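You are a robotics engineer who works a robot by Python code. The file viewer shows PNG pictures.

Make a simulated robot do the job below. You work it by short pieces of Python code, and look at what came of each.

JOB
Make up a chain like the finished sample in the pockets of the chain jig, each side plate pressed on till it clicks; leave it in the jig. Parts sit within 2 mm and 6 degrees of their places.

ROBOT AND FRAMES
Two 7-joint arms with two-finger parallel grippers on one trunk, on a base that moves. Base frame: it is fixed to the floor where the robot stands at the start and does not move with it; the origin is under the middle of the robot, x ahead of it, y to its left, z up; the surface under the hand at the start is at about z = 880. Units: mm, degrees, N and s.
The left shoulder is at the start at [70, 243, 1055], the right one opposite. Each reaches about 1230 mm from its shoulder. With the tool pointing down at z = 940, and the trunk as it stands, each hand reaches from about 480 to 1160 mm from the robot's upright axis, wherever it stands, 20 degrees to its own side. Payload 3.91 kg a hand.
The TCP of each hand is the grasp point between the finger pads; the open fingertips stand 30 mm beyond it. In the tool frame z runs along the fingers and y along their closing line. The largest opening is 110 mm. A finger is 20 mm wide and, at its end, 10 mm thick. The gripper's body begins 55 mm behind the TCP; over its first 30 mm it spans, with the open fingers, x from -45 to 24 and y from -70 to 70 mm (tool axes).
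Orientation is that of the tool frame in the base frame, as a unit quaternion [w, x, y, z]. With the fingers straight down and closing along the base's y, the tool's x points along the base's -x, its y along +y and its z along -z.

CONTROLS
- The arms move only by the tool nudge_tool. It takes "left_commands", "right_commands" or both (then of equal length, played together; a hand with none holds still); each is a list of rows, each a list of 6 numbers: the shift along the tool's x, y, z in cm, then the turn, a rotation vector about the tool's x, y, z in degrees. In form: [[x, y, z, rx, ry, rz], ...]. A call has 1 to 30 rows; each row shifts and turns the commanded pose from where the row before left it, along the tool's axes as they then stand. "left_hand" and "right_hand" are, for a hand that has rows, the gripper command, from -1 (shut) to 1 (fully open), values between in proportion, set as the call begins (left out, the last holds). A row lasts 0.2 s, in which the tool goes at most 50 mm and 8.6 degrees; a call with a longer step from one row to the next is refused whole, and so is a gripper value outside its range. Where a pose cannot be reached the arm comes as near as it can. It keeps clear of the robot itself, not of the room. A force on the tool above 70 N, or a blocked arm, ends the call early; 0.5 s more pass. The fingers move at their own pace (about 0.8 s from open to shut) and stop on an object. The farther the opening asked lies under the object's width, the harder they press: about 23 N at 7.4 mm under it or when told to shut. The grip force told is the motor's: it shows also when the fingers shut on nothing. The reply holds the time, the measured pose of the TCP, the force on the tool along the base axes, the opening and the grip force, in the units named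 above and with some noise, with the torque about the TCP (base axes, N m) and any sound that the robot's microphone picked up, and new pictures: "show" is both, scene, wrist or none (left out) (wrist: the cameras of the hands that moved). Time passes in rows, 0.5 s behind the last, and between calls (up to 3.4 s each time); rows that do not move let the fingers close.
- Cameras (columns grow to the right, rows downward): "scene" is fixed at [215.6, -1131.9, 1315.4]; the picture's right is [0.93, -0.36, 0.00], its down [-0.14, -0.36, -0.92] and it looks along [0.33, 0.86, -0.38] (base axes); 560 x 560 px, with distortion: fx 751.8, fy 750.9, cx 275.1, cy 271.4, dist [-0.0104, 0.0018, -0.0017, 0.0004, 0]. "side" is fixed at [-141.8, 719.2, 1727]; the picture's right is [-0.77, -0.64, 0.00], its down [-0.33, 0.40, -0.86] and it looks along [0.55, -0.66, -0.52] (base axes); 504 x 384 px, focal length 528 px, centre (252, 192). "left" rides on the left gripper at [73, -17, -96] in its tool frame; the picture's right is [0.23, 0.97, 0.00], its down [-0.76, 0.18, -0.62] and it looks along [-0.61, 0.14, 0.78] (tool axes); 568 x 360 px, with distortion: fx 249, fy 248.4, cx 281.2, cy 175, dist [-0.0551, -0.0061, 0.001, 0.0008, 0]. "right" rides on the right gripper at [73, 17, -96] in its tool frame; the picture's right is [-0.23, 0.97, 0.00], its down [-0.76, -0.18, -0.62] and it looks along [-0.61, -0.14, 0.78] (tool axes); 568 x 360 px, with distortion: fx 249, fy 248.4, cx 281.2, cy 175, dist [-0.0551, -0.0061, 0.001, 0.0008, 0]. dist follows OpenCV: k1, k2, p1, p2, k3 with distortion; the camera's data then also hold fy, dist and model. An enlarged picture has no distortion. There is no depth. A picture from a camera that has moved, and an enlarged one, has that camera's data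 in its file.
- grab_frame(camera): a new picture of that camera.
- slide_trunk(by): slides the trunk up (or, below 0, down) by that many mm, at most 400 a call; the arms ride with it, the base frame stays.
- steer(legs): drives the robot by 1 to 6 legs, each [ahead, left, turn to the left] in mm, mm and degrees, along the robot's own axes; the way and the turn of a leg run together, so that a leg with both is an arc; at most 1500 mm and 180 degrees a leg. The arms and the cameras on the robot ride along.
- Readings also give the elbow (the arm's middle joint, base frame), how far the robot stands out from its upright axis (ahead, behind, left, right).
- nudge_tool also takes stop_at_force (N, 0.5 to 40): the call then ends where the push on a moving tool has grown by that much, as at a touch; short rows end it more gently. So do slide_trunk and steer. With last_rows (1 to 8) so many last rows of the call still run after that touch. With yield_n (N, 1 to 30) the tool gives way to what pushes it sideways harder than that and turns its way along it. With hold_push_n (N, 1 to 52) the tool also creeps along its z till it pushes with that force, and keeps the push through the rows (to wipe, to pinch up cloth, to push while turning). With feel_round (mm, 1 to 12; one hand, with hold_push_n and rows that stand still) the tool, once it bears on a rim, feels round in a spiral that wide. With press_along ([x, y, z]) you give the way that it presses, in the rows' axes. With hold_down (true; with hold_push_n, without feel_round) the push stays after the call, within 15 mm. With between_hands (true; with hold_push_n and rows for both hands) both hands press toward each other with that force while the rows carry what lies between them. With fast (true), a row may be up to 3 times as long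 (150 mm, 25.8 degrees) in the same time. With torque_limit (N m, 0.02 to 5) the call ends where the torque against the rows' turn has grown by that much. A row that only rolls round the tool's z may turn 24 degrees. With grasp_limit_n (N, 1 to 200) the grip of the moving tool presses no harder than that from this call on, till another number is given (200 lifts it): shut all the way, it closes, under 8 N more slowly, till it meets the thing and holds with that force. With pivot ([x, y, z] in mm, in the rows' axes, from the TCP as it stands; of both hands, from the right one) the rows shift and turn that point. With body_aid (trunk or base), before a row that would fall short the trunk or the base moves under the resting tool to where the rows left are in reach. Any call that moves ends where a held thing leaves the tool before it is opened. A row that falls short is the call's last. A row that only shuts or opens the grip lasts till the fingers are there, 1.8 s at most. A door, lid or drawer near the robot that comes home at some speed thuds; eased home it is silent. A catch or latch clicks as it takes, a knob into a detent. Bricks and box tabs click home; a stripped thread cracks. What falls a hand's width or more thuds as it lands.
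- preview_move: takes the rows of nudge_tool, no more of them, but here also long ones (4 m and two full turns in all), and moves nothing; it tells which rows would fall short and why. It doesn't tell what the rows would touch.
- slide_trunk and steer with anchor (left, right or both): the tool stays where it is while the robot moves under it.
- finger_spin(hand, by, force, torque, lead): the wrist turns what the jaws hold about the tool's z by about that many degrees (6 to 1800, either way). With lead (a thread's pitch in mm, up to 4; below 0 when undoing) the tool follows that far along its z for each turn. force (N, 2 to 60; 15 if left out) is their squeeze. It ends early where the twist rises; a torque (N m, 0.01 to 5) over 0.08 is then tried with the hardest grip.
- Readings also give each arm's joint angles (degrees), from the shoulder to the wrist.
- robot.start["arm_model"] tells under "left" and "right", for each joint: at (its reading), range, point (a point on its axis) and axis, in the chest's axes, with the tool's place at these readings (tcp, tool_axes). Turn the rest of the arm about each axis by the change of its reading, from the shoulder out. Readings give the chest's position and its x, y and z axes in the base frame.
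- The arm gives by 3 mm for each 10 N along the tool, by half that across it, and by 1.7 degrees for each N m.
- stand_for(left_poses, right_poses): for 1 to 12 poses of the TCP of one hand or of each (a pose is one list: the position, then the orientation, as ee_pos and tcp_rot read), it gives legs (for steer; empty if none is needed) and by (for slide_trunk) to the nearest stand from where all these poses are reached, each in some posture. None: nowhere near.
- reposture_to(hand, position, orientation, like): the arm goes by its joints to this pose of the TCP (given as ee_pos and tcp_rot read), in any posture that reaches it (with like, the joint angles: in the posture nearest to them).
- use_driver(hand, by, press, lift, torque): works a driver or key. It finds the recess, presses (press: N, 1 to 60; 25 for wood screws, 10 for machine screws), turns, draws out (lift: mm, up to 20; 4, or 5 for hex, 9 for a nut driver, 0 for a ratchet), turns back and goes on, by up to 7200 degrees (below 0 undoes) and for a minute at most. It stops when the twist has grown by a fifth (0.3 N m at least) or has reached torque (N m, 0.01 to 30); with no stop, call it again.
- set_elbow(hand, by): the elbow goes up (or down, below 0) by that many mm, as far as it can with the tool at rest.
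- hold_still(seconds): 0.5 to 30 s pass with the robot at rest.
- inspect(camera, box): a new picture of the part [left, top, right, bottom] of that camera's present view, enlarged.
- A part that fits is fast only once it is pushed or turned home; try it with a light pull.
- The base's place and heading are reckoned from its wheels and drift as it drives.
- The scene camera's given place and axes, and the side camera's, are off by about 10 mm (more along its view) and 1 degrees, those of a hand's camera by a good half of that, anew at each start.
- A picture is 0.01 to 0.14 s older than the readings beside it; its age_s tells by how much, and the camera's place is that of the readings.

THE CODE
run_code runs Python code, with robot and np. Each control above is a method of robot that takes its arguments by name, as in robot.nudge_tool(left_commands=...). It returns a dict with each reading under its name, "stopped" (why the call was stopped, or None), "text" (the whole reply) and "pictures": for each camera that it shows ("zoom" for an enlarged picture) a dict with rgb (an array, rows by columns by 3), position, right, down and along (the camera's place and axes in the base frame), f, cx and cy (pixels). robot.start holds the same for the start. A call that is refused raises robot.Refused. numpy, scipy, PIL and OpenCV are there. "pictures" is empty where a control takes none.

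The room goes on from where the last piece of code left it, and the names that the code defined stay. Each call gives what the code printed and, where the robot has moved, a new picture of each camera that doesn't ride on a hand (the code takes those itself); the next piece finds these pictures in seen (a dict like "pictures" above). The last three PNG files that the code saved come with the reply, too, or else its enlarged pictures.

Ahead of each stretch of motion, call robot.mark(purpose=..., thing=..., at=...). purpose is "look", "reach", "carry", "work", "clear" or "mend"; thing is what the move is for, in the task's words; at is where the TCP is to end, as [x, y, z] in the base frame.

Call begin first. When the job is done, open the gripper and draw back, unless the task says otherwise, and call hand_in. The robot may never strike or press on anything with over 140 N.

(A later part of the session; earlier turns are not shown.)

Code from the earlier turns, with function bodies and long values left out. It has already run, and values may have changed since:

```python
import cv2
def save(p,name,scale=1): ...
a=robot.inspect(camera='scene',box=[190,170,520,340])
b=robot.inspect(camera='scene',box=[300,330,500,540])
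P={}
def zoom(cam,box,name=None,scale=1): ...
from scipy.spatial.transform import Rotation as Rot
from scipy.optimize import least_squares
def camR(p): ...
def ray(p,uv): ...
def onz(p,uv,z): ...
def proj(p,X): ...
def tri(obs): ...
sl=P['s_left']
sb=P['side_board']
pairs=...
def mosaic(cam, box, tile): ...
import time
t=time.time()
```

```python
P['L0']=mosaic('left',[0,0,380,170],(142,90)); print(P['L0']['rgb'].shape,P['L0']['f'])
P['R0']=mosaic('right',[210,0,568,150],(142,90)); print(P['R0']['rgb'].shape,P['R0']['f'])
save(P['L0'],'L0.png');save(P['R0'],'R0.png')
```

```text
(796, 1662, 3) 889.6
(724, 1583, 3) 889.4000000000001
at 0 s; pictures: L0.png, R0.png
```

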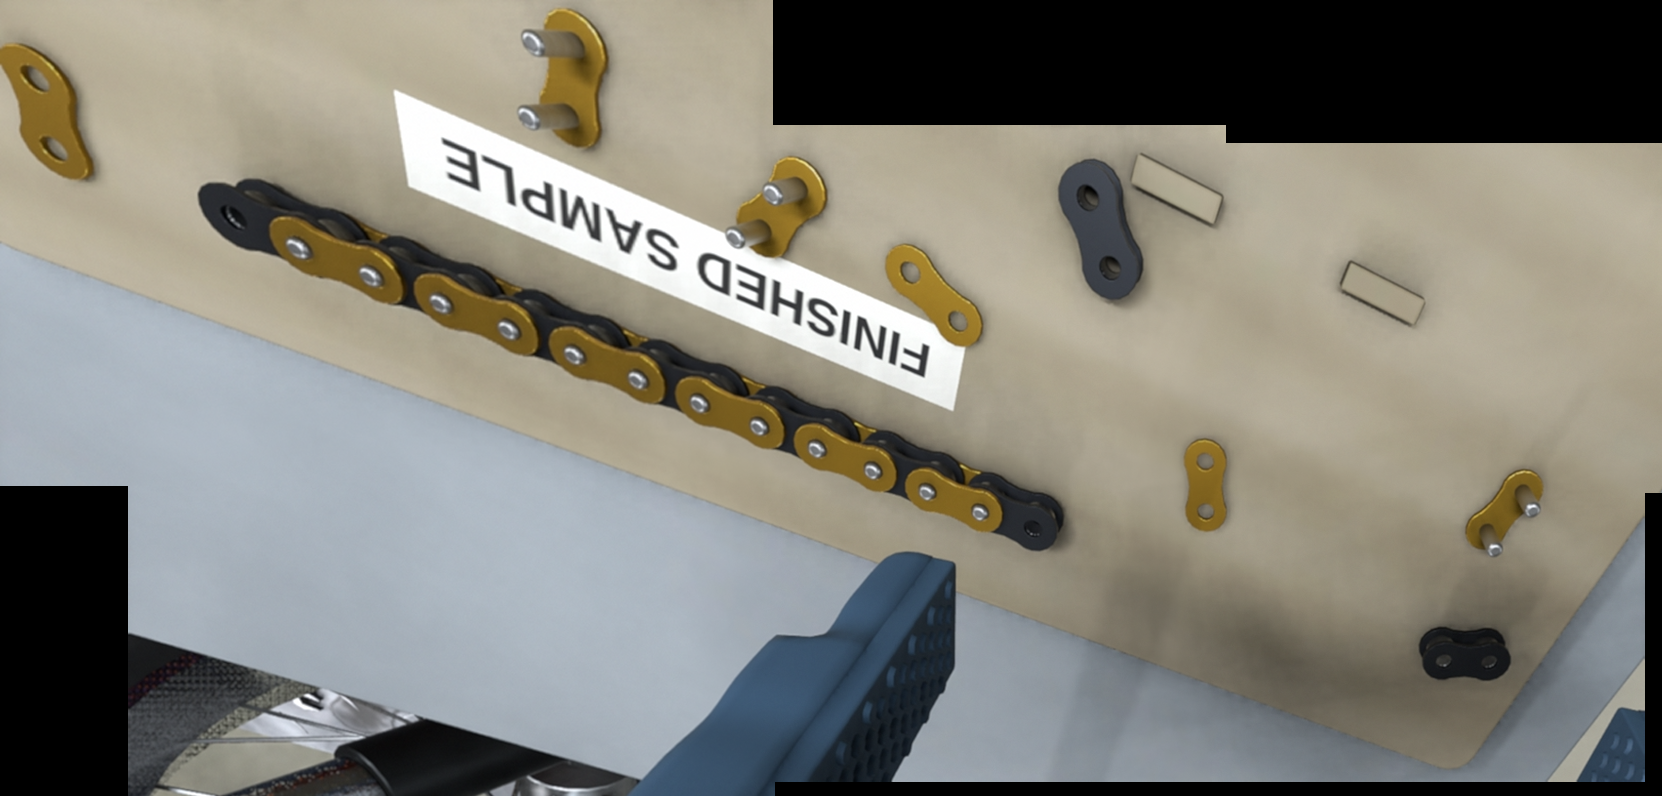

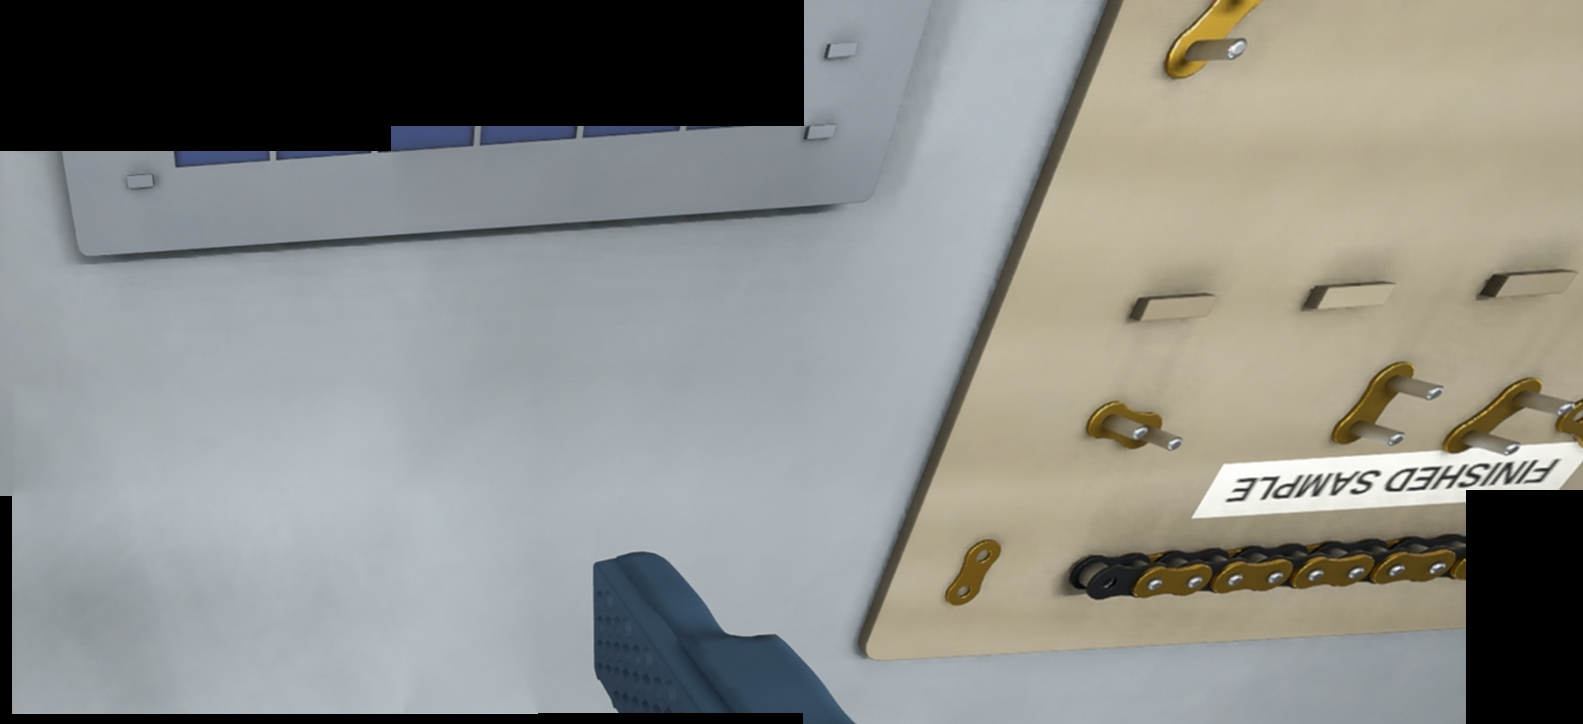

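```python
O={
'A0':dict(SB=(681,686),DB=(1330,257)),'A1':dict(SB=(763,698),DB=(1320,235),R0=(1237,48)),
'B0':dict(SB=(1265,566),DB=(1046,159),R0=(1174,442)),'B1':dict(SB=(1266,597),DB=(1082,151),R0=(1139,432)),
'C0':dict(SB=(1080,424),DB=(899,246),L0=(531,43),R0=(1434,393)),'C1':dict(SB=(1153,423),DB=(880,227),L0=(528,117),R0=(1396,438)),
'D0':dict(SB=(1047,341),DB=(776,286),L0=(771,192),R0=(1567,408)),'D1':dict(SB=(1116,350),DB=(773,264),L0=(736,236),R0=(1512,448)),
'E0':dict(SB=(788,75),DB=(264,531),L0=(1532,509)),'E1':dict(SB=(847,76),DB=(251,505),L0=(1494,549)),
'F0':dict(SB=(149,138),DB=(615,765)),'F1':dict(SB=(175,155),DB=(647,735)),
'I10':dict(SB=(263,405),DB=(1066,524)),'I11':dict(SB=(334,396),DB=(1030,510)),
'I20':dict(SB=(231,327),DB=(946,593)),'I21':dict(SB=(295,334),DB=(938,562)),
'I30':dict(SB=(189,251),DB=(814,671)),'I31':dict(SB=(244,263),DB=(821,637)),
'I40':dict(SB=(388,111),DB=(414,714)),'I41':dict(SB=(430,123),DB=(436,681)),
'I50':dict(SB=(679,297),DB=(754,448)),'I51':dict(SB=(725,314),DB=(774,423)),
'I60':dict(SB=(843,271),DB=(661,407),L0=(1088,197)),'I61':dict(SB=(885,256),DB=(620,401),L0=(1110,267)),
'I70':dict(SB=(958,69),DB=(144,494),L0=(1490,661)),'I71':dict(SB=(994,81),DB=(175,468),L0=(1443,661)),
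'S10':dict(SB=(297,493),DB=(1125,510)),'S11':dict(SB=(324,518),DB=(1150,487)),
'S20':dict(SB=(468,539),DB=(1135,432)),'S21':dict(SB=(524,559),DB=(1144,407)),
'S30':dict(SB=(613,654),DB=(1235,343)),'S31':dict(SB=(605,688),DB=(1272,334)),
'S40':dict(SB=(1559,700),DB=(1047,113),L0=(35,77),R0=(984,553)),'S41':dict(SB=(1639,696),DB=(1026,98),L0=(54,149),R0=(962,591)),
'S50':dict(DB=(660,347),L0=(958,320)),'S51':dict(DB=(700,341),L0=(910,272)),
'S60':dict(SB=(995,233),DB=(467,417),L0=(1205,460)),'S61':dict(SB=(1047,223),DB=(433,405),L0=(1206,511)),
'N0':dict(SJ=(196,126),DB=(1527,161),R0=(842,49)),'N1':dict(SJ=(310,116),DB=(1493,143),R0=(821,131)),'N3':dict(SJ=(797,930),R0=(140,181)),
'K0':dict(SB=(727,197),DB=(486,523),L0=(1383,293)),'K1':dict(SB=(782,273),DB=(632,455),L0=(1177,189)),'K2':dict(SB=(844,354),DB=(770,390)),
'K3':dict(SB=(912,445),DB=(900,328),R0=(1534,283)),'K4':dict(SB=(988,549),DB=(1023,270),R0=(1355,295)),'K5':dict(SB=(1074,663),DB=(1140,215),R0=(1178,306)),
}
sS=[(1214,241),(1235,262),(1259,283),(1281,305),(1305,327),(1329,351),(1353,374),(1379,399),(1405,425),(1433,451),(1461,478),(1490,506)]
sD=[(548,282),(583,267),(618,251),(653,236),(687,221),(721,207),(754,192),(787,178),(820,164),(851,151),(883,138),(914,125)]
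sL=[(980,512),(927,492),(872,470),(816,449),(759,427),(699,403),(637,379),(573,354),(508,329),(439,303),(370,275),(298,247)]
sR=[None]*4+[(1438,567),(1397,569),(1357,572),(1316,574),(1275,577),(1235,579),(1195,582),(1155,584)]
for i in range(12):
    O['M%02d'%i]=dict(SB=sS[i],DB=sD[i],L0=sL[i])
    if sR[i]: O['M%02d'%i]['R0']=sR[i]
def adj(p,d):
    R=Rot.from_rotvec(np.radians(d[3:6])).as_matrix(); q=dict(p)
    q['position']=p['position']+d[:3]
    for k in('right','down','along'): q[k]=R@p[k]
    return q
ci=dict(SB=0,SJ=0,DB=1,L0=2,R0=3); names=list(O)
X0=np.array([tri([(P[c],uv) for c,uv in O[n].items()])[0] for n in names])
grp=lambda n:'pin' if n[0] in 'ABCDEFM' else n[0]
def res(x):
    D=x[:24].reshape(4,6); X=x[24:].reshape(-1,3); r=[]
    cams={c:adj(P[c],D[i]) for c,i in ci.items()}
    for n,Xn in zip(names,X):
        for c,uv in O[n].items(): r+=list((proj(cams[c],Xn)[0]-uv)/1.0)
    for g in('pin','I','S','K','N'):
        z=np.array([Xn[2] for n,Xn in zip(names,X) if grp(n)==g]); r+=list((z-z.mean())/0.2)
    for i,(sp,sr) in enumerate([(7,.6),(7,.6),(3,.35),(3,.35)]): r+=list(D[i,:3]/sp)+list(D[i,3:]/sr)
    return np.array(r)
s=least_squares(res,np.r_[np.zeros(24),X0.ravel()],loss='soft_l1')
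D=s.x[:24].reshape(4,6); XX=dict(zip(names,s.x[24:].reshape(-1,3))); print(D, np.sqrt(np.mean(s.fun**2)))
parts={}
for k in list('ABCDEF')+['I%d'%i for i in range(1,8)]+['S%d'%i for i in range(1,7)]:
    a0,a1=XX[k+'0'],XX[k+'1']; d=a1-a0; parts[k]=((a0+a1)/2,np.degrees(np.arctan2(d[1],d[0])))
    print(k,parts[k][0],round(parts[k][1],1),round(np.linalg.norm(d[:2]),2))
print('sample',XX['M00'],XX['M11'],np.linalg.norm(XX['M00']-XX['M11'])/11)
for k in names:
    if k[0] in 'NK': print(k,XX[k])
SJ=adj(P['SJ'],D[0])
pk=[[(231,171),(314,164),(367,254),(281,261)],[(286,268),(371,261),(429,359),(339,367)],[(344,375),(432,367),(495,474),(403,483)],[(408,491),(500,482),(569,599),(473,609)],[(477,617),(574,608),(650,737),(549,747)],[(555,757),(656,746),(740,889),(633,902)]]
zj=XX['N0'][2]-2.5
for q in pk:
    c_=np.array([onz(SJ,u,zj) for u in q]); print(c_.mean(0),np.linalg.norm(c_[1]-c_[0]),np.linalg.norm(c_[2]-c_[1]),np.degrees(np.arctan2(*(c_[1]-c_[2])[1::-1])))
```

```text
[[-2.34  6.14  1.06  0.21 -0.32  0.9 ]
 [-2.27  5.76 -0.81  0.05 -0.18 -0.15]
 [ 0.32 -1.88  0.61 -0.09 -0.77  0.42]
 [ 0.49 -0.07 -0.65  0.49 -0.23 -0.18]] 0.46706934511160725
A [ 581.42 -281.44  903.42] -38.9 19.18
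B [ 729.08 -265.45  903.39] -118.0 19.05
C [ 745.45 -158.18  903.4 ] -17.5 18.94
D [ 764.35 -101.2   903.41] -40.0 19.09
E [802.73 161.42 903.43] -22.5 19.35
F [578.84 158.31 903.33] -81.4 19.16
I1 [554.95 -53.15 896.5 ] 1.6 19.93
I2 [562.78   3.64 896.47] -38.0 19.26
I3 [569.12  69.29 896.49] -53.3 20.04
I4 [668.96 183.98 896.5 ] -64.9 19.41
I5 [687.03 -17.68 896.52] -70.5 19.37
I6 [745.78   0.42 896.56] 26.4 19.2
I7 [863.36 167.45 896.52] -76.9 19.43
S1 [543.53 -98.03 884.66] -85.8 18.79
S2 [ 578.71 -141.91  884.65] -62.4 19.16
S3 [ 577.64 -222.63  884.67] -117.2 19.12
S4 [ 791.25 -315.62  884.79] -14.9 19.52
S5 [778.79 -53.37 884.68] -125.2 18.93
S6 [820.65  47.11 884.72] 10.7 19.67
sample [842.76 -32.14 903.21] [ 806.52 -240.15  903.18] 19.194817533798943
N0 [ 558.05 -417.75  893.75]
N1 [ 581.17 -421.69  893.76]
N3 [ 537.07 -673.71  893.79]
K0 [741.85  92.8  889.16]
K1 [729.42  21.66 888.99]
K2 [716.92 -49.89 889.09]
K3 [ 704.46 -121.54  889.1 ]
K4 [ 691.9  -192.92  889.01]
K5 [ 679.45 -264.16  889.07]
[ 563.97 -451.71  891.25] 16.86580705961681 35.62101107702583 80.10146769031033
[ 557.43 -489.45  891.25] 16.569638612805086 35.711091532520186 80.18597013487556
[ 550.62 -527.37  891.25] 16.512246655622867 35.73749297199091 80.1162726415432
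[ 544.09 -565.12  891.25] 16.576101772667688 35.70665490726293 80.14239236290639
[ 537.48 -602.78  891.25] 16.644057245751434 35.80592642534023 80.12674896847945
[ 530.89 -640.65  891.25] 16.650295278559263 35.93581090757513 80.06004064004318
at 0 s; pictures: none, as the robot has not moved
```

```python
def qR(q): return Rot.from_quat([q[1],q[2],q[3],q[0]]).as_matrix()
def Rq(R): 
    q=Rot.from_matrix(R).as_quat(); return [q[3],q[0],q[1],q[2]]
st=robot.start
def intool(p,pos,quat):
    R=qR(quat); q=dict(p); q['position']=R.T@(p['position']-np.array(pos))
    for k in('right','down','along'): q[k]=R.T@p[k]
    return q
z1=zoom('right',[350,90,480,220],'f1',2)
z2=zoom('right',[90,130,220,260],'f2',2)
t1=intool(z1,st['right_ee_pos'],st['right_tcp_rot']); print(t1['position'],t1['right'],t1['down'],t1['along'])
z=zoom('scene',[285,285,335,325],'pinA',1.8)
```

```text
[ 72.51  17.2  -96.65] [-0.23  0.97 -0.  ] [-0.76 -0.18 -0.62] [-0.61 -0.14  0.78]
at 0 s; pictures: f1.png, f2.png, pinA.png
```

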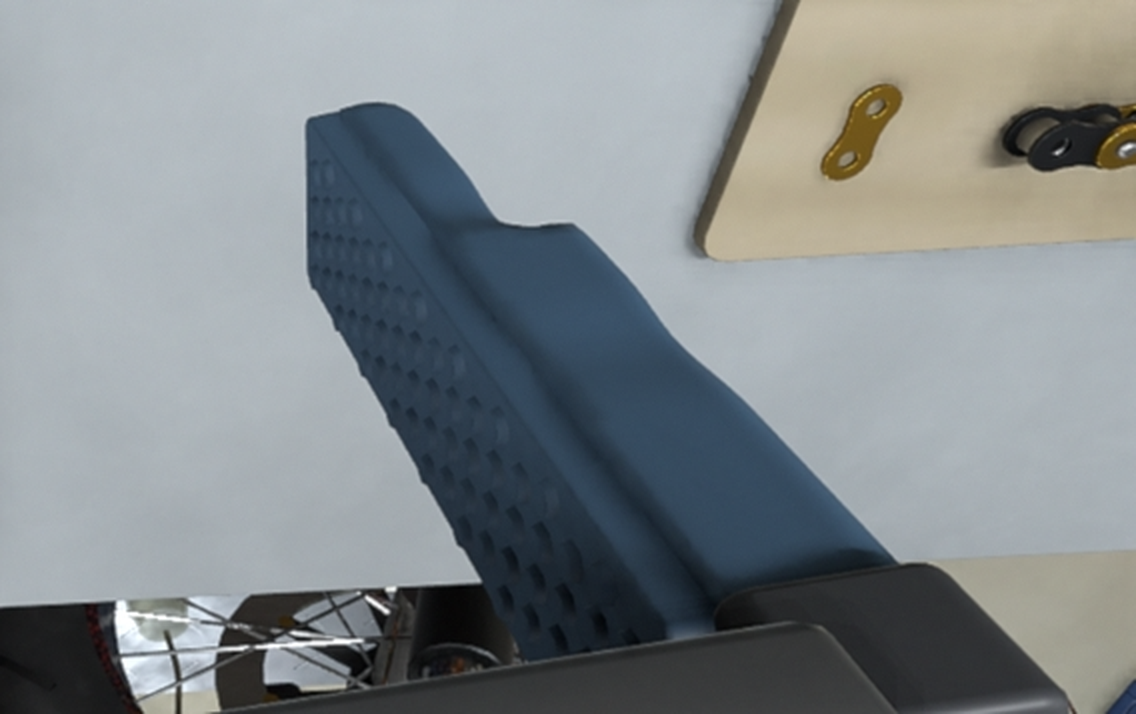

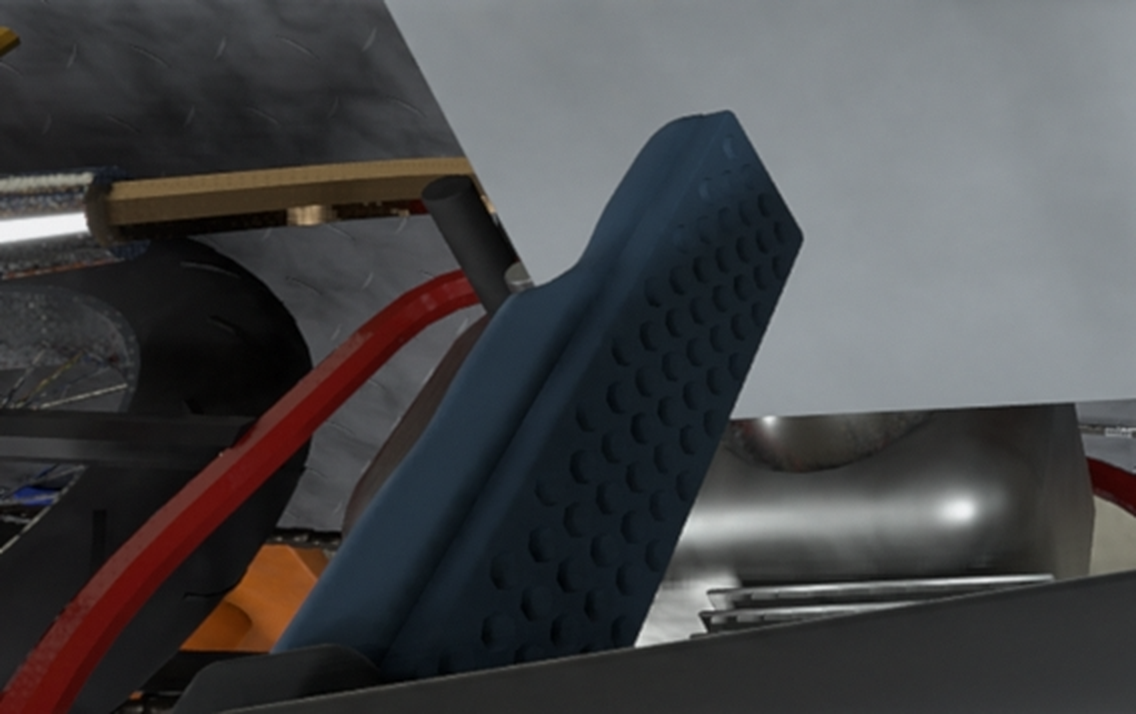

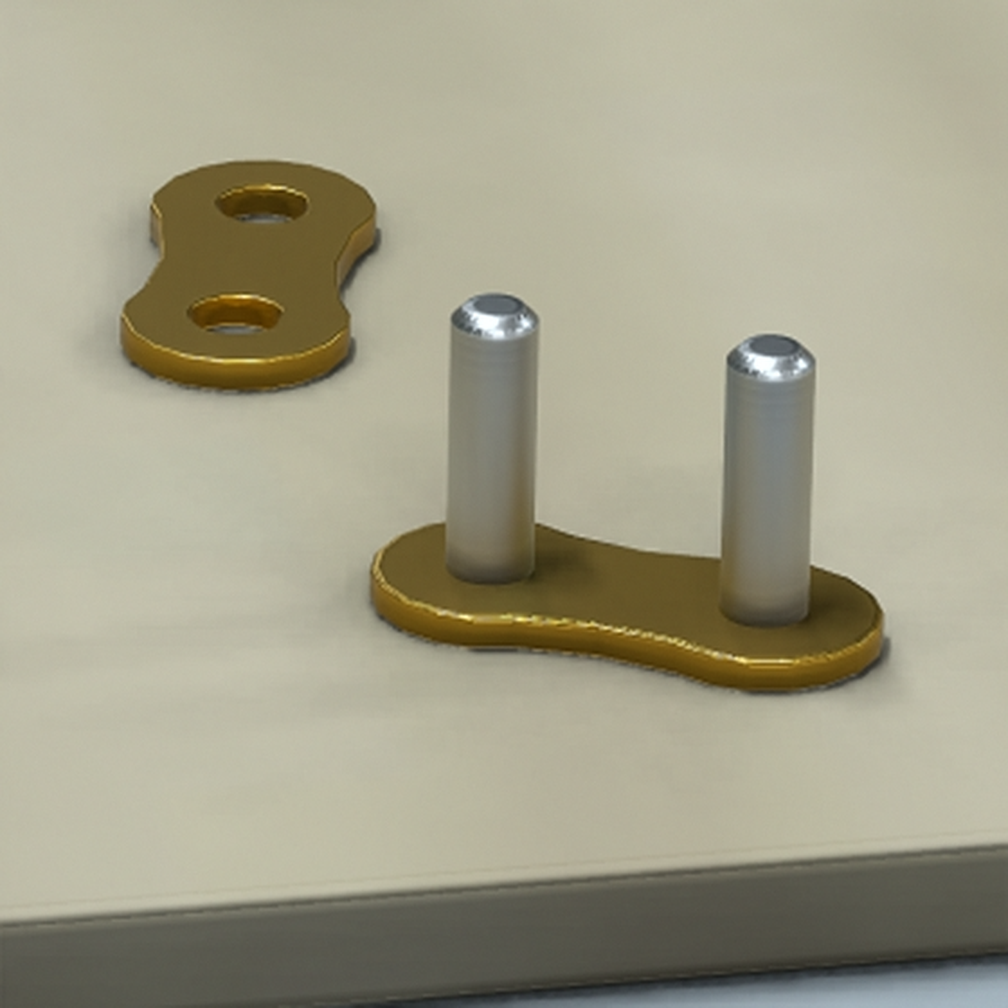

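```python
t2=intool(z2,st['right_ee_pos'],st['right_tcp_rot'])
for t_,uvs in((t1,[(307,118),(310,280),(342,110),(385,102)]),(t2,[(731,110),(804,238),(700,115)])):
    for uv in uvs: print(onz(t_,np.array(uv)/2,30))
def ony(p,uv,y):
    o,d=ray(p,uv); return o+d*(y-o[1])/d[1]
print([ony(t1,np.array(u)/2,55) for u in[(307,118),(310,280),(665,635),(527,658)]])
print([ony(t2,np.array(u)/2,-55) for u in[(731,110),(804,238),(635,647)]])
pa=adj(P['pinA'],D[0])
zb=882.3
print('pin dia',np.linalg.norm(onz(pa,(450/1.8,322/1.8),902)-onz(pa,(540/1.8,322/1.8),902)),'flat',np.linalg.norm(onz(pa,(473/1.8,303/1.8),903.4)-onz(pa,(519/1.8,303/1.8),903.4)))
print('hole',np.linalg.norm(onz(pa,(187/1.8,312/1.8),884.7)-onz(pa,(283/1.8,312/1.8),884.7)),'w',np.linalg.norm(onz(pa,(121/1.8,322/1.8),884.7)-onz(pa,(350/1.8,322/1.8),884.7)))
def Rdown(yaw):
    # tool x points to base direction 'yaw' (deg), z down
    c_,s_=np.cos(np.radians(yaw)),np.sin(np.radians(yaw))
    x=np.array([c_,s_,0]);z=np.array([0,0,-1.]);return np.stack([x,np.cross(z,x),z],1)
def rows_between(p0,R0,p1,R1,n):
    rv=Rot.from_matrix(R0.T@R1).as_rotvec(); rows=[];p,R=p0,R0
    for i in range(1,n+1):
        pn=p0+(p1-p0)*i/n; Rn=R0@Rot.from_rotvec(rv*i/n).as_matrix()
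        rows.append(list(R.T@(pn-p)/10)+list(np.degrees(Rot.from_matrix(R.T@Rn).as_rotvec()))); p,R=pn,Rn
    return rows
p0=np.array(st['right_ee_pos']);R0=qR(st['right_tcp_rot'])
pj=np.array([547,-546,960.])
base=rows_between(p0,R0,pj,Rdown(80),4)
print(robot.preview_move(right_commands=base)['text'])
for k,(c_,ang) in parts.items():
    yaw=(ang-80+90)%180-90+80
    rr=base+rows_between(pj,Rdown(80),np.array([c_[0],c_[1],913.]),Rdown(yaw),8)
    print(k,round(yaw),robot.preview_move(right_commands=rr)['text'][:300])
```

```text
[ 8.56 51.27 30.  ]
[-10.93  51.39  30.  ]
[ 8.63 54.75 30.  ]
[ 8.51 58.99 30.  ]
[  7.86 -59.33  30.  ]
[-11.21 -59.3   30.  ]
[  8.05 -63.1   30.  ]
[array([ 1.56, 55.  , 43.88]), array([-19.73,  55.  ,  43.36]), array([  1.92,  55.  , -37.85]), array([-18.59,  55.  , -21.  ])]
[array([ 11.52, -55.  ,  22.84]), array([ -6.5 , -55.  ,  22.88]), array([ -7.66, -55.  , -31.54])]
pin dia 6.02009242267122 flat 3.075270944173172
hole 6.6972603362182435 w 15.951920079956164
every row is in reach
A 141 every row is in reach
B 62 every row is in reach
C 162 every row is in reach
D 140 every row is in reach
E 158 right hand would fall short: row 10, 11, 12 (row 10: joint 1, 2 at its end (1 is at the shoulder); short by 59.0 mm and 6.0 degrees; the last pose is in reach with the trunk moved by 50.0 mm; with body_aid the robot looks for a place from which the rows are in reach)
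F 99 right hand would fall short: row 10, 11, 12 (row 10: joint 1, 2, 7 at its end (1 is at the shoulder); short by 13.0 mm and 0.0 degrees; another posture of the arm reaches the last pose; with body_aid the robot looks for a place from which the rows are in reach)
I1 2 right hand would fall short: row 8, 9, 10, 11, 12 (row 8: joint 2, 7 at its end (1 is at the shoulder); short by 31.0 mm and 5.0 degrees; another posture of the arm reaches the last pose; with body_aid the robot looks for a place from which the rows are in reach)
I2 142 right hand would fall short: row 12 (row 12: joint 1, 2 at its end (1 is at the shoulder); short by 33.0 mm and 4.0 degrees; another posture of the arm reaches the last pose; with body_aid the robot looks for a place from which the rows are in reach)
I3 127 right hand would fall short: row 11, 12 (row 11: joint 1, 2 at its end (1 is at the shoulder); short by 20.0 mm and 1.0 degrees; another posture of the arm reaches the last pose; with body_aid the robot looks for a place from which the rows are in reach)
I4 115 right hand would fall short: row 10, 11, 12 (row 10: joint 1, 2 at its end (1 is at the shoulder); short by 42.0 mm and 2.0 degrees; another posture of the arm reaches the last pose; with body_aid the robot looks for a place from which the rows are in reach)
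I5 109 right hand would fall short: row 12 (row 12: joint 1, 2 at its end (1 is at the shoulder); short by 40.0 mm and 2.0 degrees; another posture of the arm reaches the last pose; with body_aid the robot looks for a place from which the rows are in reach)
I6 26 right hand would fall short: row 9, 10, 11, 12 (row 9: joint 2, 7 at its end (1 is at the shoulder); short by 61.0 mm and 6.0 degrees; the last pose is in reach with the trunk moved by 50.0 mm; with body_aid the robot looks for a place from which the rows are in reach)
I7 103 right hand would fall short: row 10, 11, 12 (row 10: joint 1, 2 at its end (1 is at the shoulder); short by 84.0 mm and 2.0 degrees; another posture of the arm reaches the last pose; with body_aid the robot looks for a place from which the rows are in reach)
S1 94 every row is in reach
S2 118 every row is in reach
S3 63 right hand would fall short: row 12 (row 12: joint 2, 7 at its end (1 is at the shoulder); short by 7.0 mm and 1.0 degrees; another posture of the arm reaches the last pose; with body_aid the robot looks for a place from which the rows are in reach)
S4 165 every row is in reach
S5 55 right hand would fall short: row 11, 12 (row 11: joint 2, 7 at its end (1 is at the shoulder); short by 69.0 mm and 4.0 degrees; another posture of the arm reaches the last pose; with body_aid the robot looks for a place from which the rows are in reach)
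S6 11 right hand would fall short: row 8, 9, 10, 11, 12 (row 8: joint 2, 7 at its end (1 is at the shoulder); short by 31.0 mm and 4.0 degrees; the last pose is in reach with the trunk moved by 50.0 mm; with body_aid the robot looks for a place from which the rows are in reach)
at 0 s; pictures: scene, side
```

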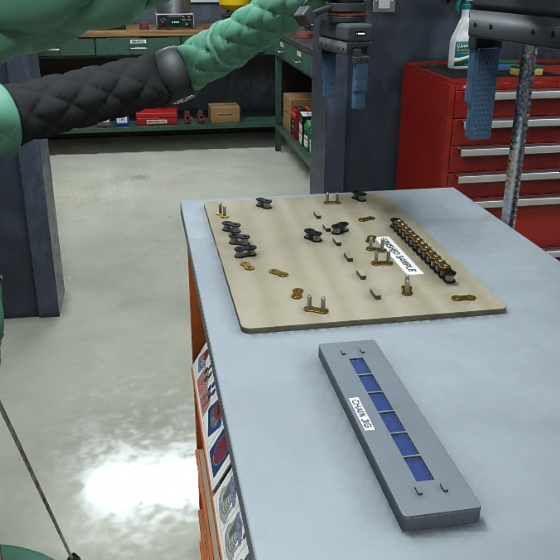

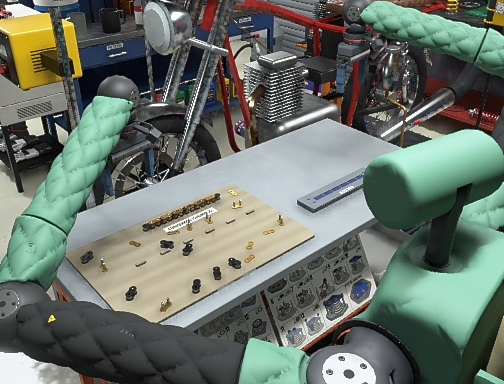

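```python
AM=st['arm_model']
def fk(q,hand='right',chest=None,full=False):
    m=AM[hand]; R=np.eye(3); t=np.zeros(3); pts=[];axs=[]
    for i in range(7):
        a_=np.array(m['axis'][i]);a_/=np.linalg.norm(a_);p_=np.array(m['point'][i])
        pts.append(R@p_+t);axs.append(R@a_)
        Ri=Rot.from_rotvec(a_*np.radians(q[i]-m['at'][i])).as_matrix()
        t=R@(p_-Ri@p_)+t; R=R@Ri
    C=np.array(st['chest axes']).T; c0=np.array(st['chest position']) if chest is None else chest
    Rt=C@R@np.array(m['tool_axes']).T; pt=C@(R@np.array(m['tcp'])+t)+c0
    if full: return pt,Rt,[C@p+c0 for p in pts],[C@a for a in axs]
    return pt,Rt
print(fk(st['right_joint angles']))
rng_=np.array(AM['right']['range'])
def ik(p,R,q0,chest,hand='right',it=40):
    q=np.array(q0,float)
    for _ in range(it):
        pt,Rt,pts,axs=fk(q,hand,chest,True)
        e=np.r_[(p-pt)/300,Rot.from_matrix(R@Rt.T).as_rotvec()]
        J=np.array([np.r_[np.cross(a,pt-pp)/300,a] for a,pp in zip(axs,pts)]).T
        Jp=J.T@np.linalg.inv(J@J.T+1e-4*np.eye(6))
        mid=rng_.mean(1);half=(rng_[:,1]-rng_[:,0])/2;u=(q-mid)/half
        g=-(u**5)/half*20
        dq=Jp@e+(np.eye(7)-Jp@J)@g
        dq*=min(1,0.3/np.abs(dq).max())
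        q=np.clip(q+np.degrees(dq),rng_[:,0],rng_[:,1])
    return q,np.linalg.norm(e),pts[3]
for dz in(0,150,300):
    ch=np.array(st['chest position'])+[0,0,dz]
    for jy in(80,260):
        print('dz',dz,'jig yaw',jy)
        q=st['right_joint angles']
        for y_ in np.linspace(180,jy,4): q,e,el=ik(pj,Rdown(y_),q,ch,it=20)
        print(' jig',q.round(),round(e,3),el.round()); qj=q
        for k in['A','B','E','F','I1','I4','I6','I7','S3','S5','S6']:
            c_,ang=parts[k]; cen=125 if jy==80 else 230
            yaw=(ang-cen+90)%180-90+cen; q=qj
            for s_ in np.linspace(0.25,1,4): q,e,el=ik(pj+s_*(np.array([c_[0],c_[1],913])-pj),Rdown(jy+s_*(yaw-jy)),q,ch,it=15)
            print('  ',k,round(yaw),q.round(),round(e,3),el.round())
```

```text
(array([ 583.59, -634.62, 1221.02]), array([[-1.  , -0.  ,  0.01],
       [-0.  ,  1.  , -0.  ],
       [-0.01, -0.  , -1.  ]]))
dz 0 jig yaw 80
 jig [  1. 114.  -6. 122. 109. -74. 127.] 0.0 [ 102. -736. 1278.]
   A 141 [-40. 128.  36. 129. 107. -65.  98.] 0.0 [ 318. -655. 1306.]
   B 62 [-49. 139.  39. 110. 114. -63. 167.] 0.0 [ 404. -583. 1314.]
   E 158 [-66. 147.  67.  91. 112. -71.  95.] 1.035 [ 507. -509. 1235.]
   F 99 [-62. 147.  67. 116. 109. -65. 172.] 0.718 [ 495. -509. 1263.]
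   I1 182 [-57. 147.  60. 128. 107. -65.  83.] 0.015 [ 474. -510. 1300.]
   I4 115 [-66. 147.  69. 105. 109. -69. 152.] 0.9 [ 507. -508. 1236.]
   I6 206 [-65. 147.  63. 102. 110. -71.  43.] 0.348 [ 505. -510. 1239.]
   I7 103 [-66. 147.  65.  84. 113. -71. 144.] 1.195 [ 507. -509. 1234.]
   S3 63 [-36. 141.  31. 130. 114. -54. 172.] 0.118 [ 352. -569. 1385.]
   S5 55 [-56. 147.  49. 100. 119. -61. 172.] 0.354 [ 474. -514. 1295.]
   S6 191 [-66. 147.  64.  91. 112. -72.  54.] 0.667 [ 508. -509. 1233.]
dz 0 jig yaw 260
 jig [  2. 110.  -4. 122. 107. -78. -51.] 0.0 [ 100. -751. 1242.]
   A 141 [-39. 129.  35. 129. 107. -64.  98.] 0.0 [ 317. -651. 1313.]
   B 242 [-51. 136.  44. 110. 111. -67. -12.] 0.0 [ 406. -599. 1290.]
   E 158 [-66. 147.  67.  91. 112. -71.  95.] 1.035 [ 507. -509. 1235.]
   F 279 [-66. 147.  71. 116. 107. -68.  -3.] 0.724 [ 505. -508. 1241.]
   I1 182 [-57. 147.  60. 128. 107. -65.  83.] 0.017 [ 473. -511. 1301.]
   I4 295 [-66. 147.  69. 105. 109. -69. -28.] 0.899 [ 507. -508. 1237.]
   I6 206 [-65. 147.  63. 102. 110. -71.  43.] 0.349 [ 505. -510. 1240.]
   I7 283 [-66. 147.  66.  84. 113. -72. -36.] 1.194 [ 507. -509. 1235.]
   S3 243 [-45. 133.  42. 130. 107. -64.   3.] 0.0 [ 361. -622. 1312.]
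   S5 235 [-64. 147.  60.  99. 111. -71.   8.] 0.235 [ 503. -510. 1244.]
   S6 191 [-66. 147.  64.  91. 112. -72.  54.] 0.667 [ 508. -509. 1233.]
dz 150 jig yaw 80
 jig [ 12.  89. -18. 122.  86. -85. 133.] 0.0 [ 108. -783. 1194.]
   A 141 [ 63.  63. -72. 128.  77. -92. 102.] 0.0 [ 321. -709. 1088.]
   B 62 [ 67.  52. -72. 109.  77. -94. 172.] 0.0 [ 406. -647. 1075.]
   E 158 [ 85.  10. -94.  80.  85. -85.  94.] 0.0 [ 606. -297. 1151.]
   F 99 [ 76.  14. -87. 110.  77. -94. 172.] 0.077 [ 587. -341. 1075.]
   I1 182 [ 80.  39. -92. 127.  79. -88.  87.] 0.0 [ 509. -551. 1126.]
   I4 115 [ 83.  11. -93.  97.  83. -87. 152.] 0.0 [ 603. -311. 1136.]
   I6 206 [ 84.  28. -93. 100.  83. -85.  46.] 0.0 [ 562. -463. 1148.]
   I7 103 [ 83.   6. -90.  69.  83. -87. 140.] 0.0 [ 607. -261. 1135.]
   S3 63 [  51.   53.  -57.  129.   72. -103.  172.] 0.208 [ 352. -658. 1002.]
   S5 55 [  57.   25.  -57.   98.   62. -110.  172.] 0.214 [ 506. -446.  956.]
   S6 191 [ 84.  20. -93.  86.  85. -85.  56.] 0.0 [ 588. -393. 1150.]
dz 150 jig yaw 260
 jig [ 12.  89. -19. 122.  86. -85. -47.] 0.0 [ 108. -783. 1194.]
   A 141 [ 61.  63. -69. 128.  76. -93. 101.] 0.0 [ 319. -707. 1079.]
   B 242 [ 73.  53. -80. 109.  79. -90.  -7.] 0.0 [ 411. -652. 1108.]
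   E 158 [ 83.  10. -92.  80.  84. -86.  93.] 0.0 [ 605. -297. 1142.]
   F 279 [ 86.  14. -97. 110.  83. -84.  -2.] 0.0 [ 601. -339. 1159.]
   I1 182 [ 78.  39. -90. 127.  78. -89.  87.] 0.0 [ 506. -551. 1113.]
   I4 295 [ 86.  11. -96.  97.  85. -84. -28.] 0.0 [ 606. -309. 1159.]
   I6 206 [ 82.  28. -91. 100.  83. -86.  46.] 0.0 [ 560. -463. 1138.]
   I7 283 [ 84.   6. -92.  69.  86. -85. -40.] 0.0 [ 608. -261. 1148.]
   S3 243 [ 68.  57. -78. 129.  77. -92.   7.] 0.0 [ 371. -679. 1092.]
   S5 235 [ 82.  32. -90.  98.  82. -87.  11.] 0.0 [ 545. -495. 1136.]
   S6 191 [ 83.  20. -91.  86.  84. -86.  56.] 0.0 [ 586. -394. 1140.]
dz 300 jig yaw 80
 jig [ 12.  82. -31. 118.  74. -77. 133.] 0.0 [ 120. -776. 1272.]
   A 141 [ 44.  59. -67. 122.  62. -87.  98.] 0.0 [ 294. -689. 1145.]
   B 62 [ 44.  45. -56. 103.  60. -95. 165.] 0.0 [ 363. -606. 1080.]
   E 158 [ 70.   8. -89.  74.  72. -83.  90.] 0.0 [ 579. -281. 1173.]
   F 99 [ 53.  13. -79. 105.  56. -99. 166.] 0.0 [ 503. -333. 1043.]
   I1 182 [ 61.  38. -88. 121.  62. -88.  82.] 0.0 [ 463. -544. 1136.]
   I4 115 [ 63.  10. -85.  92.  64. -90. 145.] 0.0 [ 551. -302. 1114.]
   I6 206 [ 69.  26. -89.  94.  70. -83.  43.] 0.0 [ 537. -449. 1174.]
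   I7 103 [ 67.   3. -81.  62.  66. -86. 135.] 0.0 [ 571. -236. 1150.]
   S3 63 [  28.   46.  -46.  122.   53. -102.  172.] 0.018 [ 276. -614. 1019.]
   S5 55 [  42.   20.  -48.   92.   44. -106.  172.] 0.026 [ 436. -400.  989.]
   S6 191 [ 70.  18. -88.  80.  72. -82.  52.] 0.0 [ 564. -376. 1179.]
dz 300 jig yaw 260
 jig [ 17.  83. -37. 118.  75. -76. -47.] 0.0 [ 123. -777. 1283.]
   A 141 [ 41.  58. -62. 122.  61. -89.  97.] 0.0 [ 286. -685. 1129.]
   B 242 [ 56.  49. -73. 103.  67. -86. -11.] 0.0 [ 390. -630. 1152.]
   E 158 [ 67.   8. -85.  74.  68. -86.  89.] 0.0 [ 570. -279. 1150.]
   F 279 [ 68.  14. -95. 105.  67. -86.  -6.] 0.0 [ 563. -340. 1152.]
   I1 182 [ 57.  37. -84. 121.  60. -91.  80.] 0.0 [ 448. -542. 1108.]
   I4 295 [ 70.  10. -93.  92.  70. -84. -32.] 0.0 [ 574. -303. 1166.]
   I6 206 [ 65.  26. -84.  94.  68. -86.  42.] 0.0 [ 526. -447. 1147.]
   I7 283 [ 71.   4. -87.  62.  72. -82. -44.] 0.0 [ 582. -240. 1179.]
   S3 243 [ 49.  54. -73. 122.  62. -88.   2.] 0.0 [ 337. -660. 1136.]
   S5 235 [ 65.  29. -83.  92.  68. -85.   7.] 0.0 [ 515. -476. 1154.]
   S6 191 [ 67.  18. -84.  80.  69. -85.  51.] 0.0 [ 555. -374. 1154.]
at 0 s; pictures: none, as the robot has not moved
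```

```python
robot.mark(purpose='reach',thing='first pin link (raise the trunk so that the right arm reaches all parts)',at=[594,-638,1212])
r=robot.slide_trunk(by=280,anchor='right'); print(r['text'])
LAST=r
def pose(r=None):
    r=r or LAST
    return np.array(r['right_ee_pos'],float),qR(r['right_tcp_rot'])
p0,R0=pose()
pv=np.array([565,-500,1000.])
base=rows_between(p0,R0,pv,Rdown(255),8)
print(robot.preview_move(right_commands=base)['text'])
for k,(c_,ang) in parts.items():
    yaw=(ang-260+90)%180-90+260
    rr=base+rows_between(pv,Rdown(255),np.array([c_[0],c_[1],913.]),Rdown(yaw),10)
    print(k,round(yaw),robot.preview_move(right_commands=rr)['text'][:300])
```

```text
time_s: 4.9
left_ee_pos: [767.6, 68.1, 1406.7]
left_tcp_rot: [-0.001, 0.001, 1.0, 0.002]
left_contact_force: [0.1, 0.1, 0.2]
left_wrist_torque: [-0.03, -0.01, 0.0]
left_gripper_width: 109.9
left_gripper_force: 0.1
left_joint angles: [94.3, 29.2, -66.1, 95.5, 96.4, -115.2, 68.5]
left_elbow: [556.0, 477.9, 1386.3]
right_ee_pos: [596.2, -637.8, 1212.3]
right_tcp_rot: [0.0, -0.001, 1.0, 0.001]
right_contact_force: [-1.1, 0.2, 0.4]
right_wrist_torque: [-0.04, 0.02, -0.02]
right_gripper_width: 110.0
right_gripper_force: 0.1
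right_joint angles: [1.7, 99.7, -0.8, 111.2, 99.1, -87.0, 20.7]
right_elbow: [103.6, -777.2, 1425.7]
trunk travel left (down, up): [-780.0, 160.0]
robot x, y, heading: [-3.0, 0.8, -0.0]
stands out: [827.0, 270.0, 566.0, 866.0]
chest position: [11.1, -4.0, 1333.6]
chest axes: [[1.0, 0.0, -0.0083], [0.0, 1.0, 0.0035], [0.0083, -0.0035, 1.0]]
every row is in reach
A 321 every row is in reach
B 242 right hand would fall short: row 18 (row 18: joint 1, 2 at its end (1 is at the shoulder); short by 13.0 mm and 1.0 degrees; another posture of the arm reaches the last pose; with body_aid the robot looks for a place from which the rows are in reach)
C 342 right hand would fall short: row 16, 17, 18 (row 16: joint 1, 2 at its end (1 is at the shoulder); short by 16.0 mm and 3.0 degrees; another posture of the arm reaches the last pose; with body_aid the robot looks for a place from which the rows are in reach)
D 320 right hand would fall short: row 15, 16, 17, 18 (row 15: joint 1, 2 at its end (1 is at the shoulder); short by 11.0 mm and 1.0 degrees; another posture of the arm reaches the last pose; with body_aid the robot looks for a place from which the rows are in reach)
E 338 right hand would fall short: row 13, 14, 15, 16, 17, 18 (row 13: joint 1, 2 at its end (1 is at the shoulder); short by 25.0 mm and 3.0 degrees; another posture of the arm reaches the last pose; with body_aid the robot looks for a place from which the rows are in reach)
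F 279 right hand would fall short: row 14, 15, 16, 17, 18 (row 14: joint 1, 2 at its end (1 is at the shoulder); short by 60.0 mm and 2.0 degrees; another posture of the arm reaches the last pose; with body_aid the robot looks for a place from which the rows are in reach)
I1 182 right hand would fall short: row 16, 17, 18 (row 16: joint 1, 2 at its end (1 is at the shoulder); short by 39.0 mm and 6.0 degrees; another posture of the arm reaches the last pose; with body_aid the robot looks for a place from which the rows are in reach)
I2 322 right hand would fall short: row 15, 16, 17, 18 (row 15: joint 1, 2 at its end (1 is at the shoulder); short by 29.0 mm and 3.0 degrees; another posture of the arm reaches the last pose; with body_aid the robot looks for a place from which the rows are in reach)
I3 307 right hand would fall short: row 14, 15, 16, 17, 18 (row 14: joint 1, 2 at its end (1 is at the shoulder); short by 11.0 mm and 1.0 degrees; another posture of the arm reaches the last pose; with body_aid the robot looks for a place from which the rows are in reach)
I4 295 right hand would fall short: row 13, 14, 15, 16, 17, 18 (row 13: joint 1, 2 at its end (1 is at the shoulder); short by 13.0 mm and 1.0 degrees; another posture of the arm reaches the last pose; with body_aid the robot looks for a place from which the rows are in reach)
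I5 289 right hand would fall short: row 15, 16, 17, 18 (row 15: joint 1, 2 at its end (1 is at the shoulder); short by 35.0 mm and 3.0 degrees; another posture of the arm reaches the last pose; with body_aid the robot looks for a place from which the rows are in reach)
I6 206 right hand would fall short: row 14, 15, 16, 17, 18 (row 14: joint 1, 2 at its end (1 is at the shoulder); short by 6.0 mm and 0.0 degrees; another posture of the arm reaches the last pose; with body_aid the robot looks for a place from which the rows are in reach)
I7 283 right hand would fall short: row 13, 14, 15, 16, 17, 18 (row 13: joint 1, 2 at its end (1 is at the shoulder); short by 41.0 mm and 1.0 degrees; another posture of the arm reaches the last pose; with body_aid the robot looks for a place from which the rows are in reach)
S1 274 right hand would fall short: row 16, 17, 18 (row 16: joint 1, 2 at its end (1 is at the shoulder); short by 7.0 mm and 0.0 degrees; another posture of the arm reaches the last pose; with body_aid the robot looks for a place from which the rows are in reach)
S2 298 right hand would fall short: row 17, 18 (row 17: joint 1, 2 at its end (1 is at the shoulder); short by 18.0 mm and 2.0 degrees; another posture of the arm reaches the last pose; with body_aid the robot looks for a place from which the rows are in reach)
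S3 243 every row is in reach
S4 345 right hand would fall short: row 18 (row 18: joint 1, 2 at its end (1 is at the shoulder); short by 23.0 mm and 7.0 degrees; another posture of the arm reaches the last pose; with body_aid the robot looks for a place from which the rows are in reach)
S5 235 right hand would fall short: row 15, 16, 17, 18 (row 15: joint 1, 2 at its end (1 is at the shoulder); short by 40.0 mm and 2.0 degrees; another posture of the arm reaches the last pose; with body_aid the robot looks for a place from which the rows are in reach)
S6 191 right hand would fall short: row 14, 15, 16, 17, 18 (row 14: joint 1, 2 at its end (1 is at the shoulder); short by 46.0 mm and 4.0 degrees; another posture of the arm reaches the last pose; with body_aid the robot looks for a place from which the rows are in reach)
at 5 s; pictures: scene, side
```

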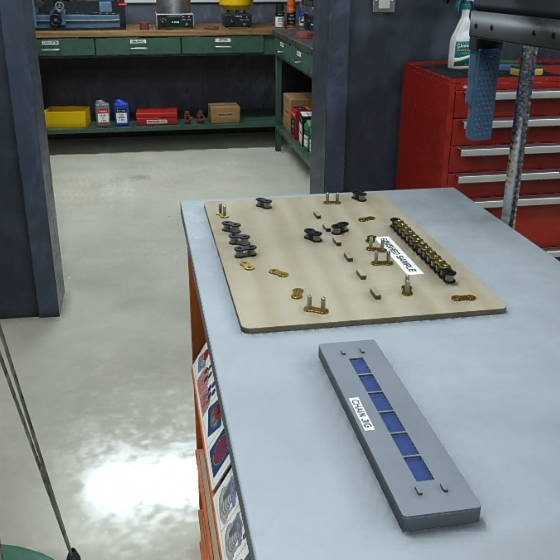

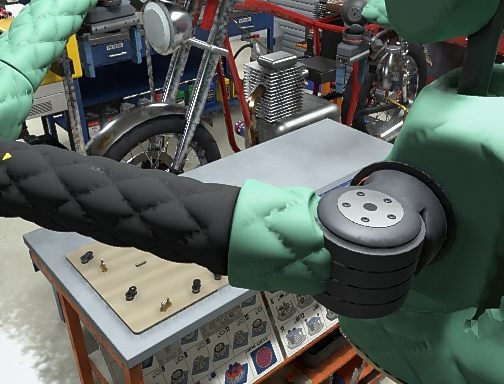

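```python
ch=np.array(LAST['chest position'])
def ik2(p,R,q0,it=30,fix=None):
    q=np.array(q0,float)
    for _ in range(it):
        pt,Rt,pts,axs=fk(q,'right',ch,True)
        e=np.r_[(p-pt)/300,Rot.from_matrix(R@Rt.T).as_rotvec()]
        J=np.array([np.r_[np.cross(a,pt-pp)/300,a] for a,pp in zip(axs,pts)]).T
        if fix is not None: J[:,fix]=0
        dq=J.T@np.linalg.solve(J@J.T+1e-5*np.eye(6),e); dq*=min(1,0.3/max(1e-9,np.abs(dq).max()))
        q=np.clip(q+np.degrees(dq),rng_[:,0],rng_[:,1])
    return q,np.linalg.norm(e),pts[3]
for q3 in(-30,-45,-60,-70):
    q,e,el=ik2(pv,Rdown(255),[35,75,q3,120,70,-85,-40],fix=2); print(q3,q.round(1),round(e,4),el.round())
    for k in('A','E','F','I1','I7'):
        c_,ang=parts[k]; yaw=(ang-260+90)%180-90+260; qq=q
        for s_ in np.linspace(0,1,25): qq,e,el=ik2(pv+s_*(np.array([c_[0],c_[1],913])-pv),Rdown(255+s_*(yaw-255)),qq,it=3)
        print('    ',k,qq.round(),round(e,4),el.round())
    qq=q
    for s_ in np.linspace(0,1,25): qq,e,el=ik2(pv+s_*(np.array([527,-670,920])-pv),Rdown(260),qq,it=3)
    print('     end',qq.round(),round(e,4),el.round())
```

```text
-30 [ 19.2  78.4 -30.  121.5  75.3 -87.  -38.2] 0.0 [ 144. -769. 1225.]
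     A [ 31.  55. -48. 123.  59. -97. -87.] 0.0 [ 267. -669. 1061.]
     E [ 58.   5. -68.  76.  54. -98. -96.] 0.0 [ 538. -261. 1056.]
     F [  42.    9.  -66.  106.   46. -111.  -21.] 0.0 [ 448. -299.  947.]
     I1 [  28.   26.  -49.  122.   43. -115.   62.] 0.0276 [ 329. -454.  906.]
     I7 [ 58.   0. -61.  64.  49. -98. -50.] 0.0 [ 540. -212. 1061.]
     end [  8.  93. -36. 109.  83. -62. -60.] 0.0 [ 101. -784. 1347.]
-45 [ 32.1  81.4 -45.  121.5  77.1 -83.2 -37.3] 0.0 [ 151. -774. 1258.]
     A [ 38.  58. -58. 123.  62. -92. -84.] 0.0 [ 284. -684. 1100.]
     E [ 61.   7. -72.  76.  58. -95. -94.] 0.0 [ 550. -270. 1079.]
     F [  47.   11.  -71.  106.   51. -107.  -17.] 0.0 [ 476. -316.  980.]
     I1 [  34.   30.  -56.  122.   48. -111.   68.] 0.0 [ 361. -486.  945.]
     I7 [ 61.   2. -67.  64.  54. -95. -48.] 0.0 [ 552. -224. 1082.]
     end [ 24.  92. -51. 109.  82. -63. -60.] 0.0 [  96. -785. 1338.]
-60 [ 45.7  82.8 -60.  121.5  78.2 -80.7 -36.7] 0.0 [ 157. -776. 1278.]
     A [ 48.  60. -69. 123.  64. -87. -81.] 0.0 [ 303. -696. 1144.]
     E [ 65.   8. -79.  76.  64. -91. -92.] 0.0 [ 565. -279. 1110.]
     F [  54.   13.  -78.  106.   56. -101.  -13.] 0.0 [ 509. -331. 1025.]
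     I1 [  43.   34.  -66.  122.   54. -104.   74.] 0.0 [ 401. -519. 1003.]
     I7 [ 65.   3. -74.  64.  61. -91. -46.] 0.0 [ 566. -235. 1111.]
     end [ 39.  92. -66. 109.  82. -64. -60.] 0.0 [  93. -785. 1332.]
-70 [ 54.9  83.3 -70.  121.5  78.8 -79.4 -36.5] 0.0 [ 159. -776. 1289.]
     A [ 55.  61. -78. 123.  66. -84. -80.] 0.0 [ 316. -700. 1175.]
     E [ 68.   8. -83.  76.  68. -88. -91.] 0.0 [ 575. -283. 1136.]
     F [ 59.  14. -83. 106.  60. -97. -10.] 0.0 [ 531. -338. 1061.]
     I1 [ 50.  36. -74. 122.  58. -99.  77.] 0.0 [ 428. -534. 1046.]
     I7 [ 68.   4. -79.  64.  66. -88. -44.] 0.0 [ 576. -242. 1134.]
     end [ 49.  92. -76. 109.  82. -65. -61.] 0.0 [  92. -785. 1330.]
at 5 s; pictures: none, as the robot has not moved
```

```python
pv=np.array([570,-560,1030.])
q,e,el=ik2(pv,Rdown(255),[55,83,-70,121,79,-79,-36],fix=2); print(q,e,el)
robot.mark(purpose='reach',thing='first pin link (passing over the chain jig)',at=list(pv))
r=robot.reposture_to(hand='right',position=list(pv),orientation=Rq(Rdown(255)),like=[float(v) for v in q]); LAST=r; print(r['text'])
p0,R0=pose()
for k,(c_,ang) in parts.items():
    yaw=(ang-260+90)%180-90+260
    rr=rows_between(p0,R0,np.array([c_[0],c_[1],913.]),Rdown(yaw),14)
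    print(k,round(yaw),robot.preview_move(right_commands=rr)['text'][:200])
g=robot.grab_frame(camera='right'); print(g.keys()); save(g['pictures']['right'],'g.png',2)
```

```text
[ 57.68  87.22 -70.   117.93  82.84 -79.88 -43.93] 1.1884782878813638e-15 [ 130.75 -781.69 1312.42]
time_s: 9.9
left_ee_pos: [766.1, 67.5, 1408.6]
left_tcp_rot: [-0.001, 0.001, 1.0, 0.001]
left_contact_force: [-0.4, -0.5, 0.0]
left_wrist_torque: [-0.02, -0.04, 0.01]
left_gripper_width: 109.9
left_gripper_force: 0.1
left_joint angles: [93.9, 29.2, -65.9, 95.6, 96.2, -115.3, 68.5]
left_elbow: [556.0, 477.9, 1386.3]
right_ee_pos: [568.0, -560.0, 1029.8]
right_tcp_rot: [-0.001, -0.607, 0.795, 0.002]
right_contact_force: [-0.1, -0.6, 1.4]
right_wrist_torque: [0.0, 0.0, -0.01]
right_gripper_width: 110.0
right_gripper_force: 0.0
right_joint angles: [46.1, 87.7, -58.1, 119.1, 82.5, -80.3, -43.2]
right_elbow: [122.0, -780.0, 1316.0]
trunk travel left (down, up): [-780.0, 160.0]
robot x, y, heading: [-3.0, 0.8, -0.0]
stands out: [827.0, 270.0, 566.0, 869.0]
chest position: [11.2, -5.5, 1336.2]
chest axes: [[1.0, 0.0, -0.0083], [0.0, 1.0, 0.0032], [0.0083, -0.0032, 1.0]]
A 321 every row is in reach
B 242 every row is in reach
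C 342 every row is in reach
D 320 every row is in reach
E 338 every row is in reach
F 279 every row is in reach
I1 182 every row is in reach
I2 322 every row is in reach
I3 307 every row is in reach
I4 295 every row is in reach
I5 289 every row is in reach
I6 206 every row is in reach
I7 283 every row is in reach
S1 274 every row is in reach
S2 298 every row is in reach
S3 243 every row is in reach
S4 345 every row is in reach
S5 235 every row is in reach
S6 191 every row is in reach
dict_keys(['stopped', 'text', 'taken', 'pictures'])
at 10 s; pictures: scene, side, g.png
```

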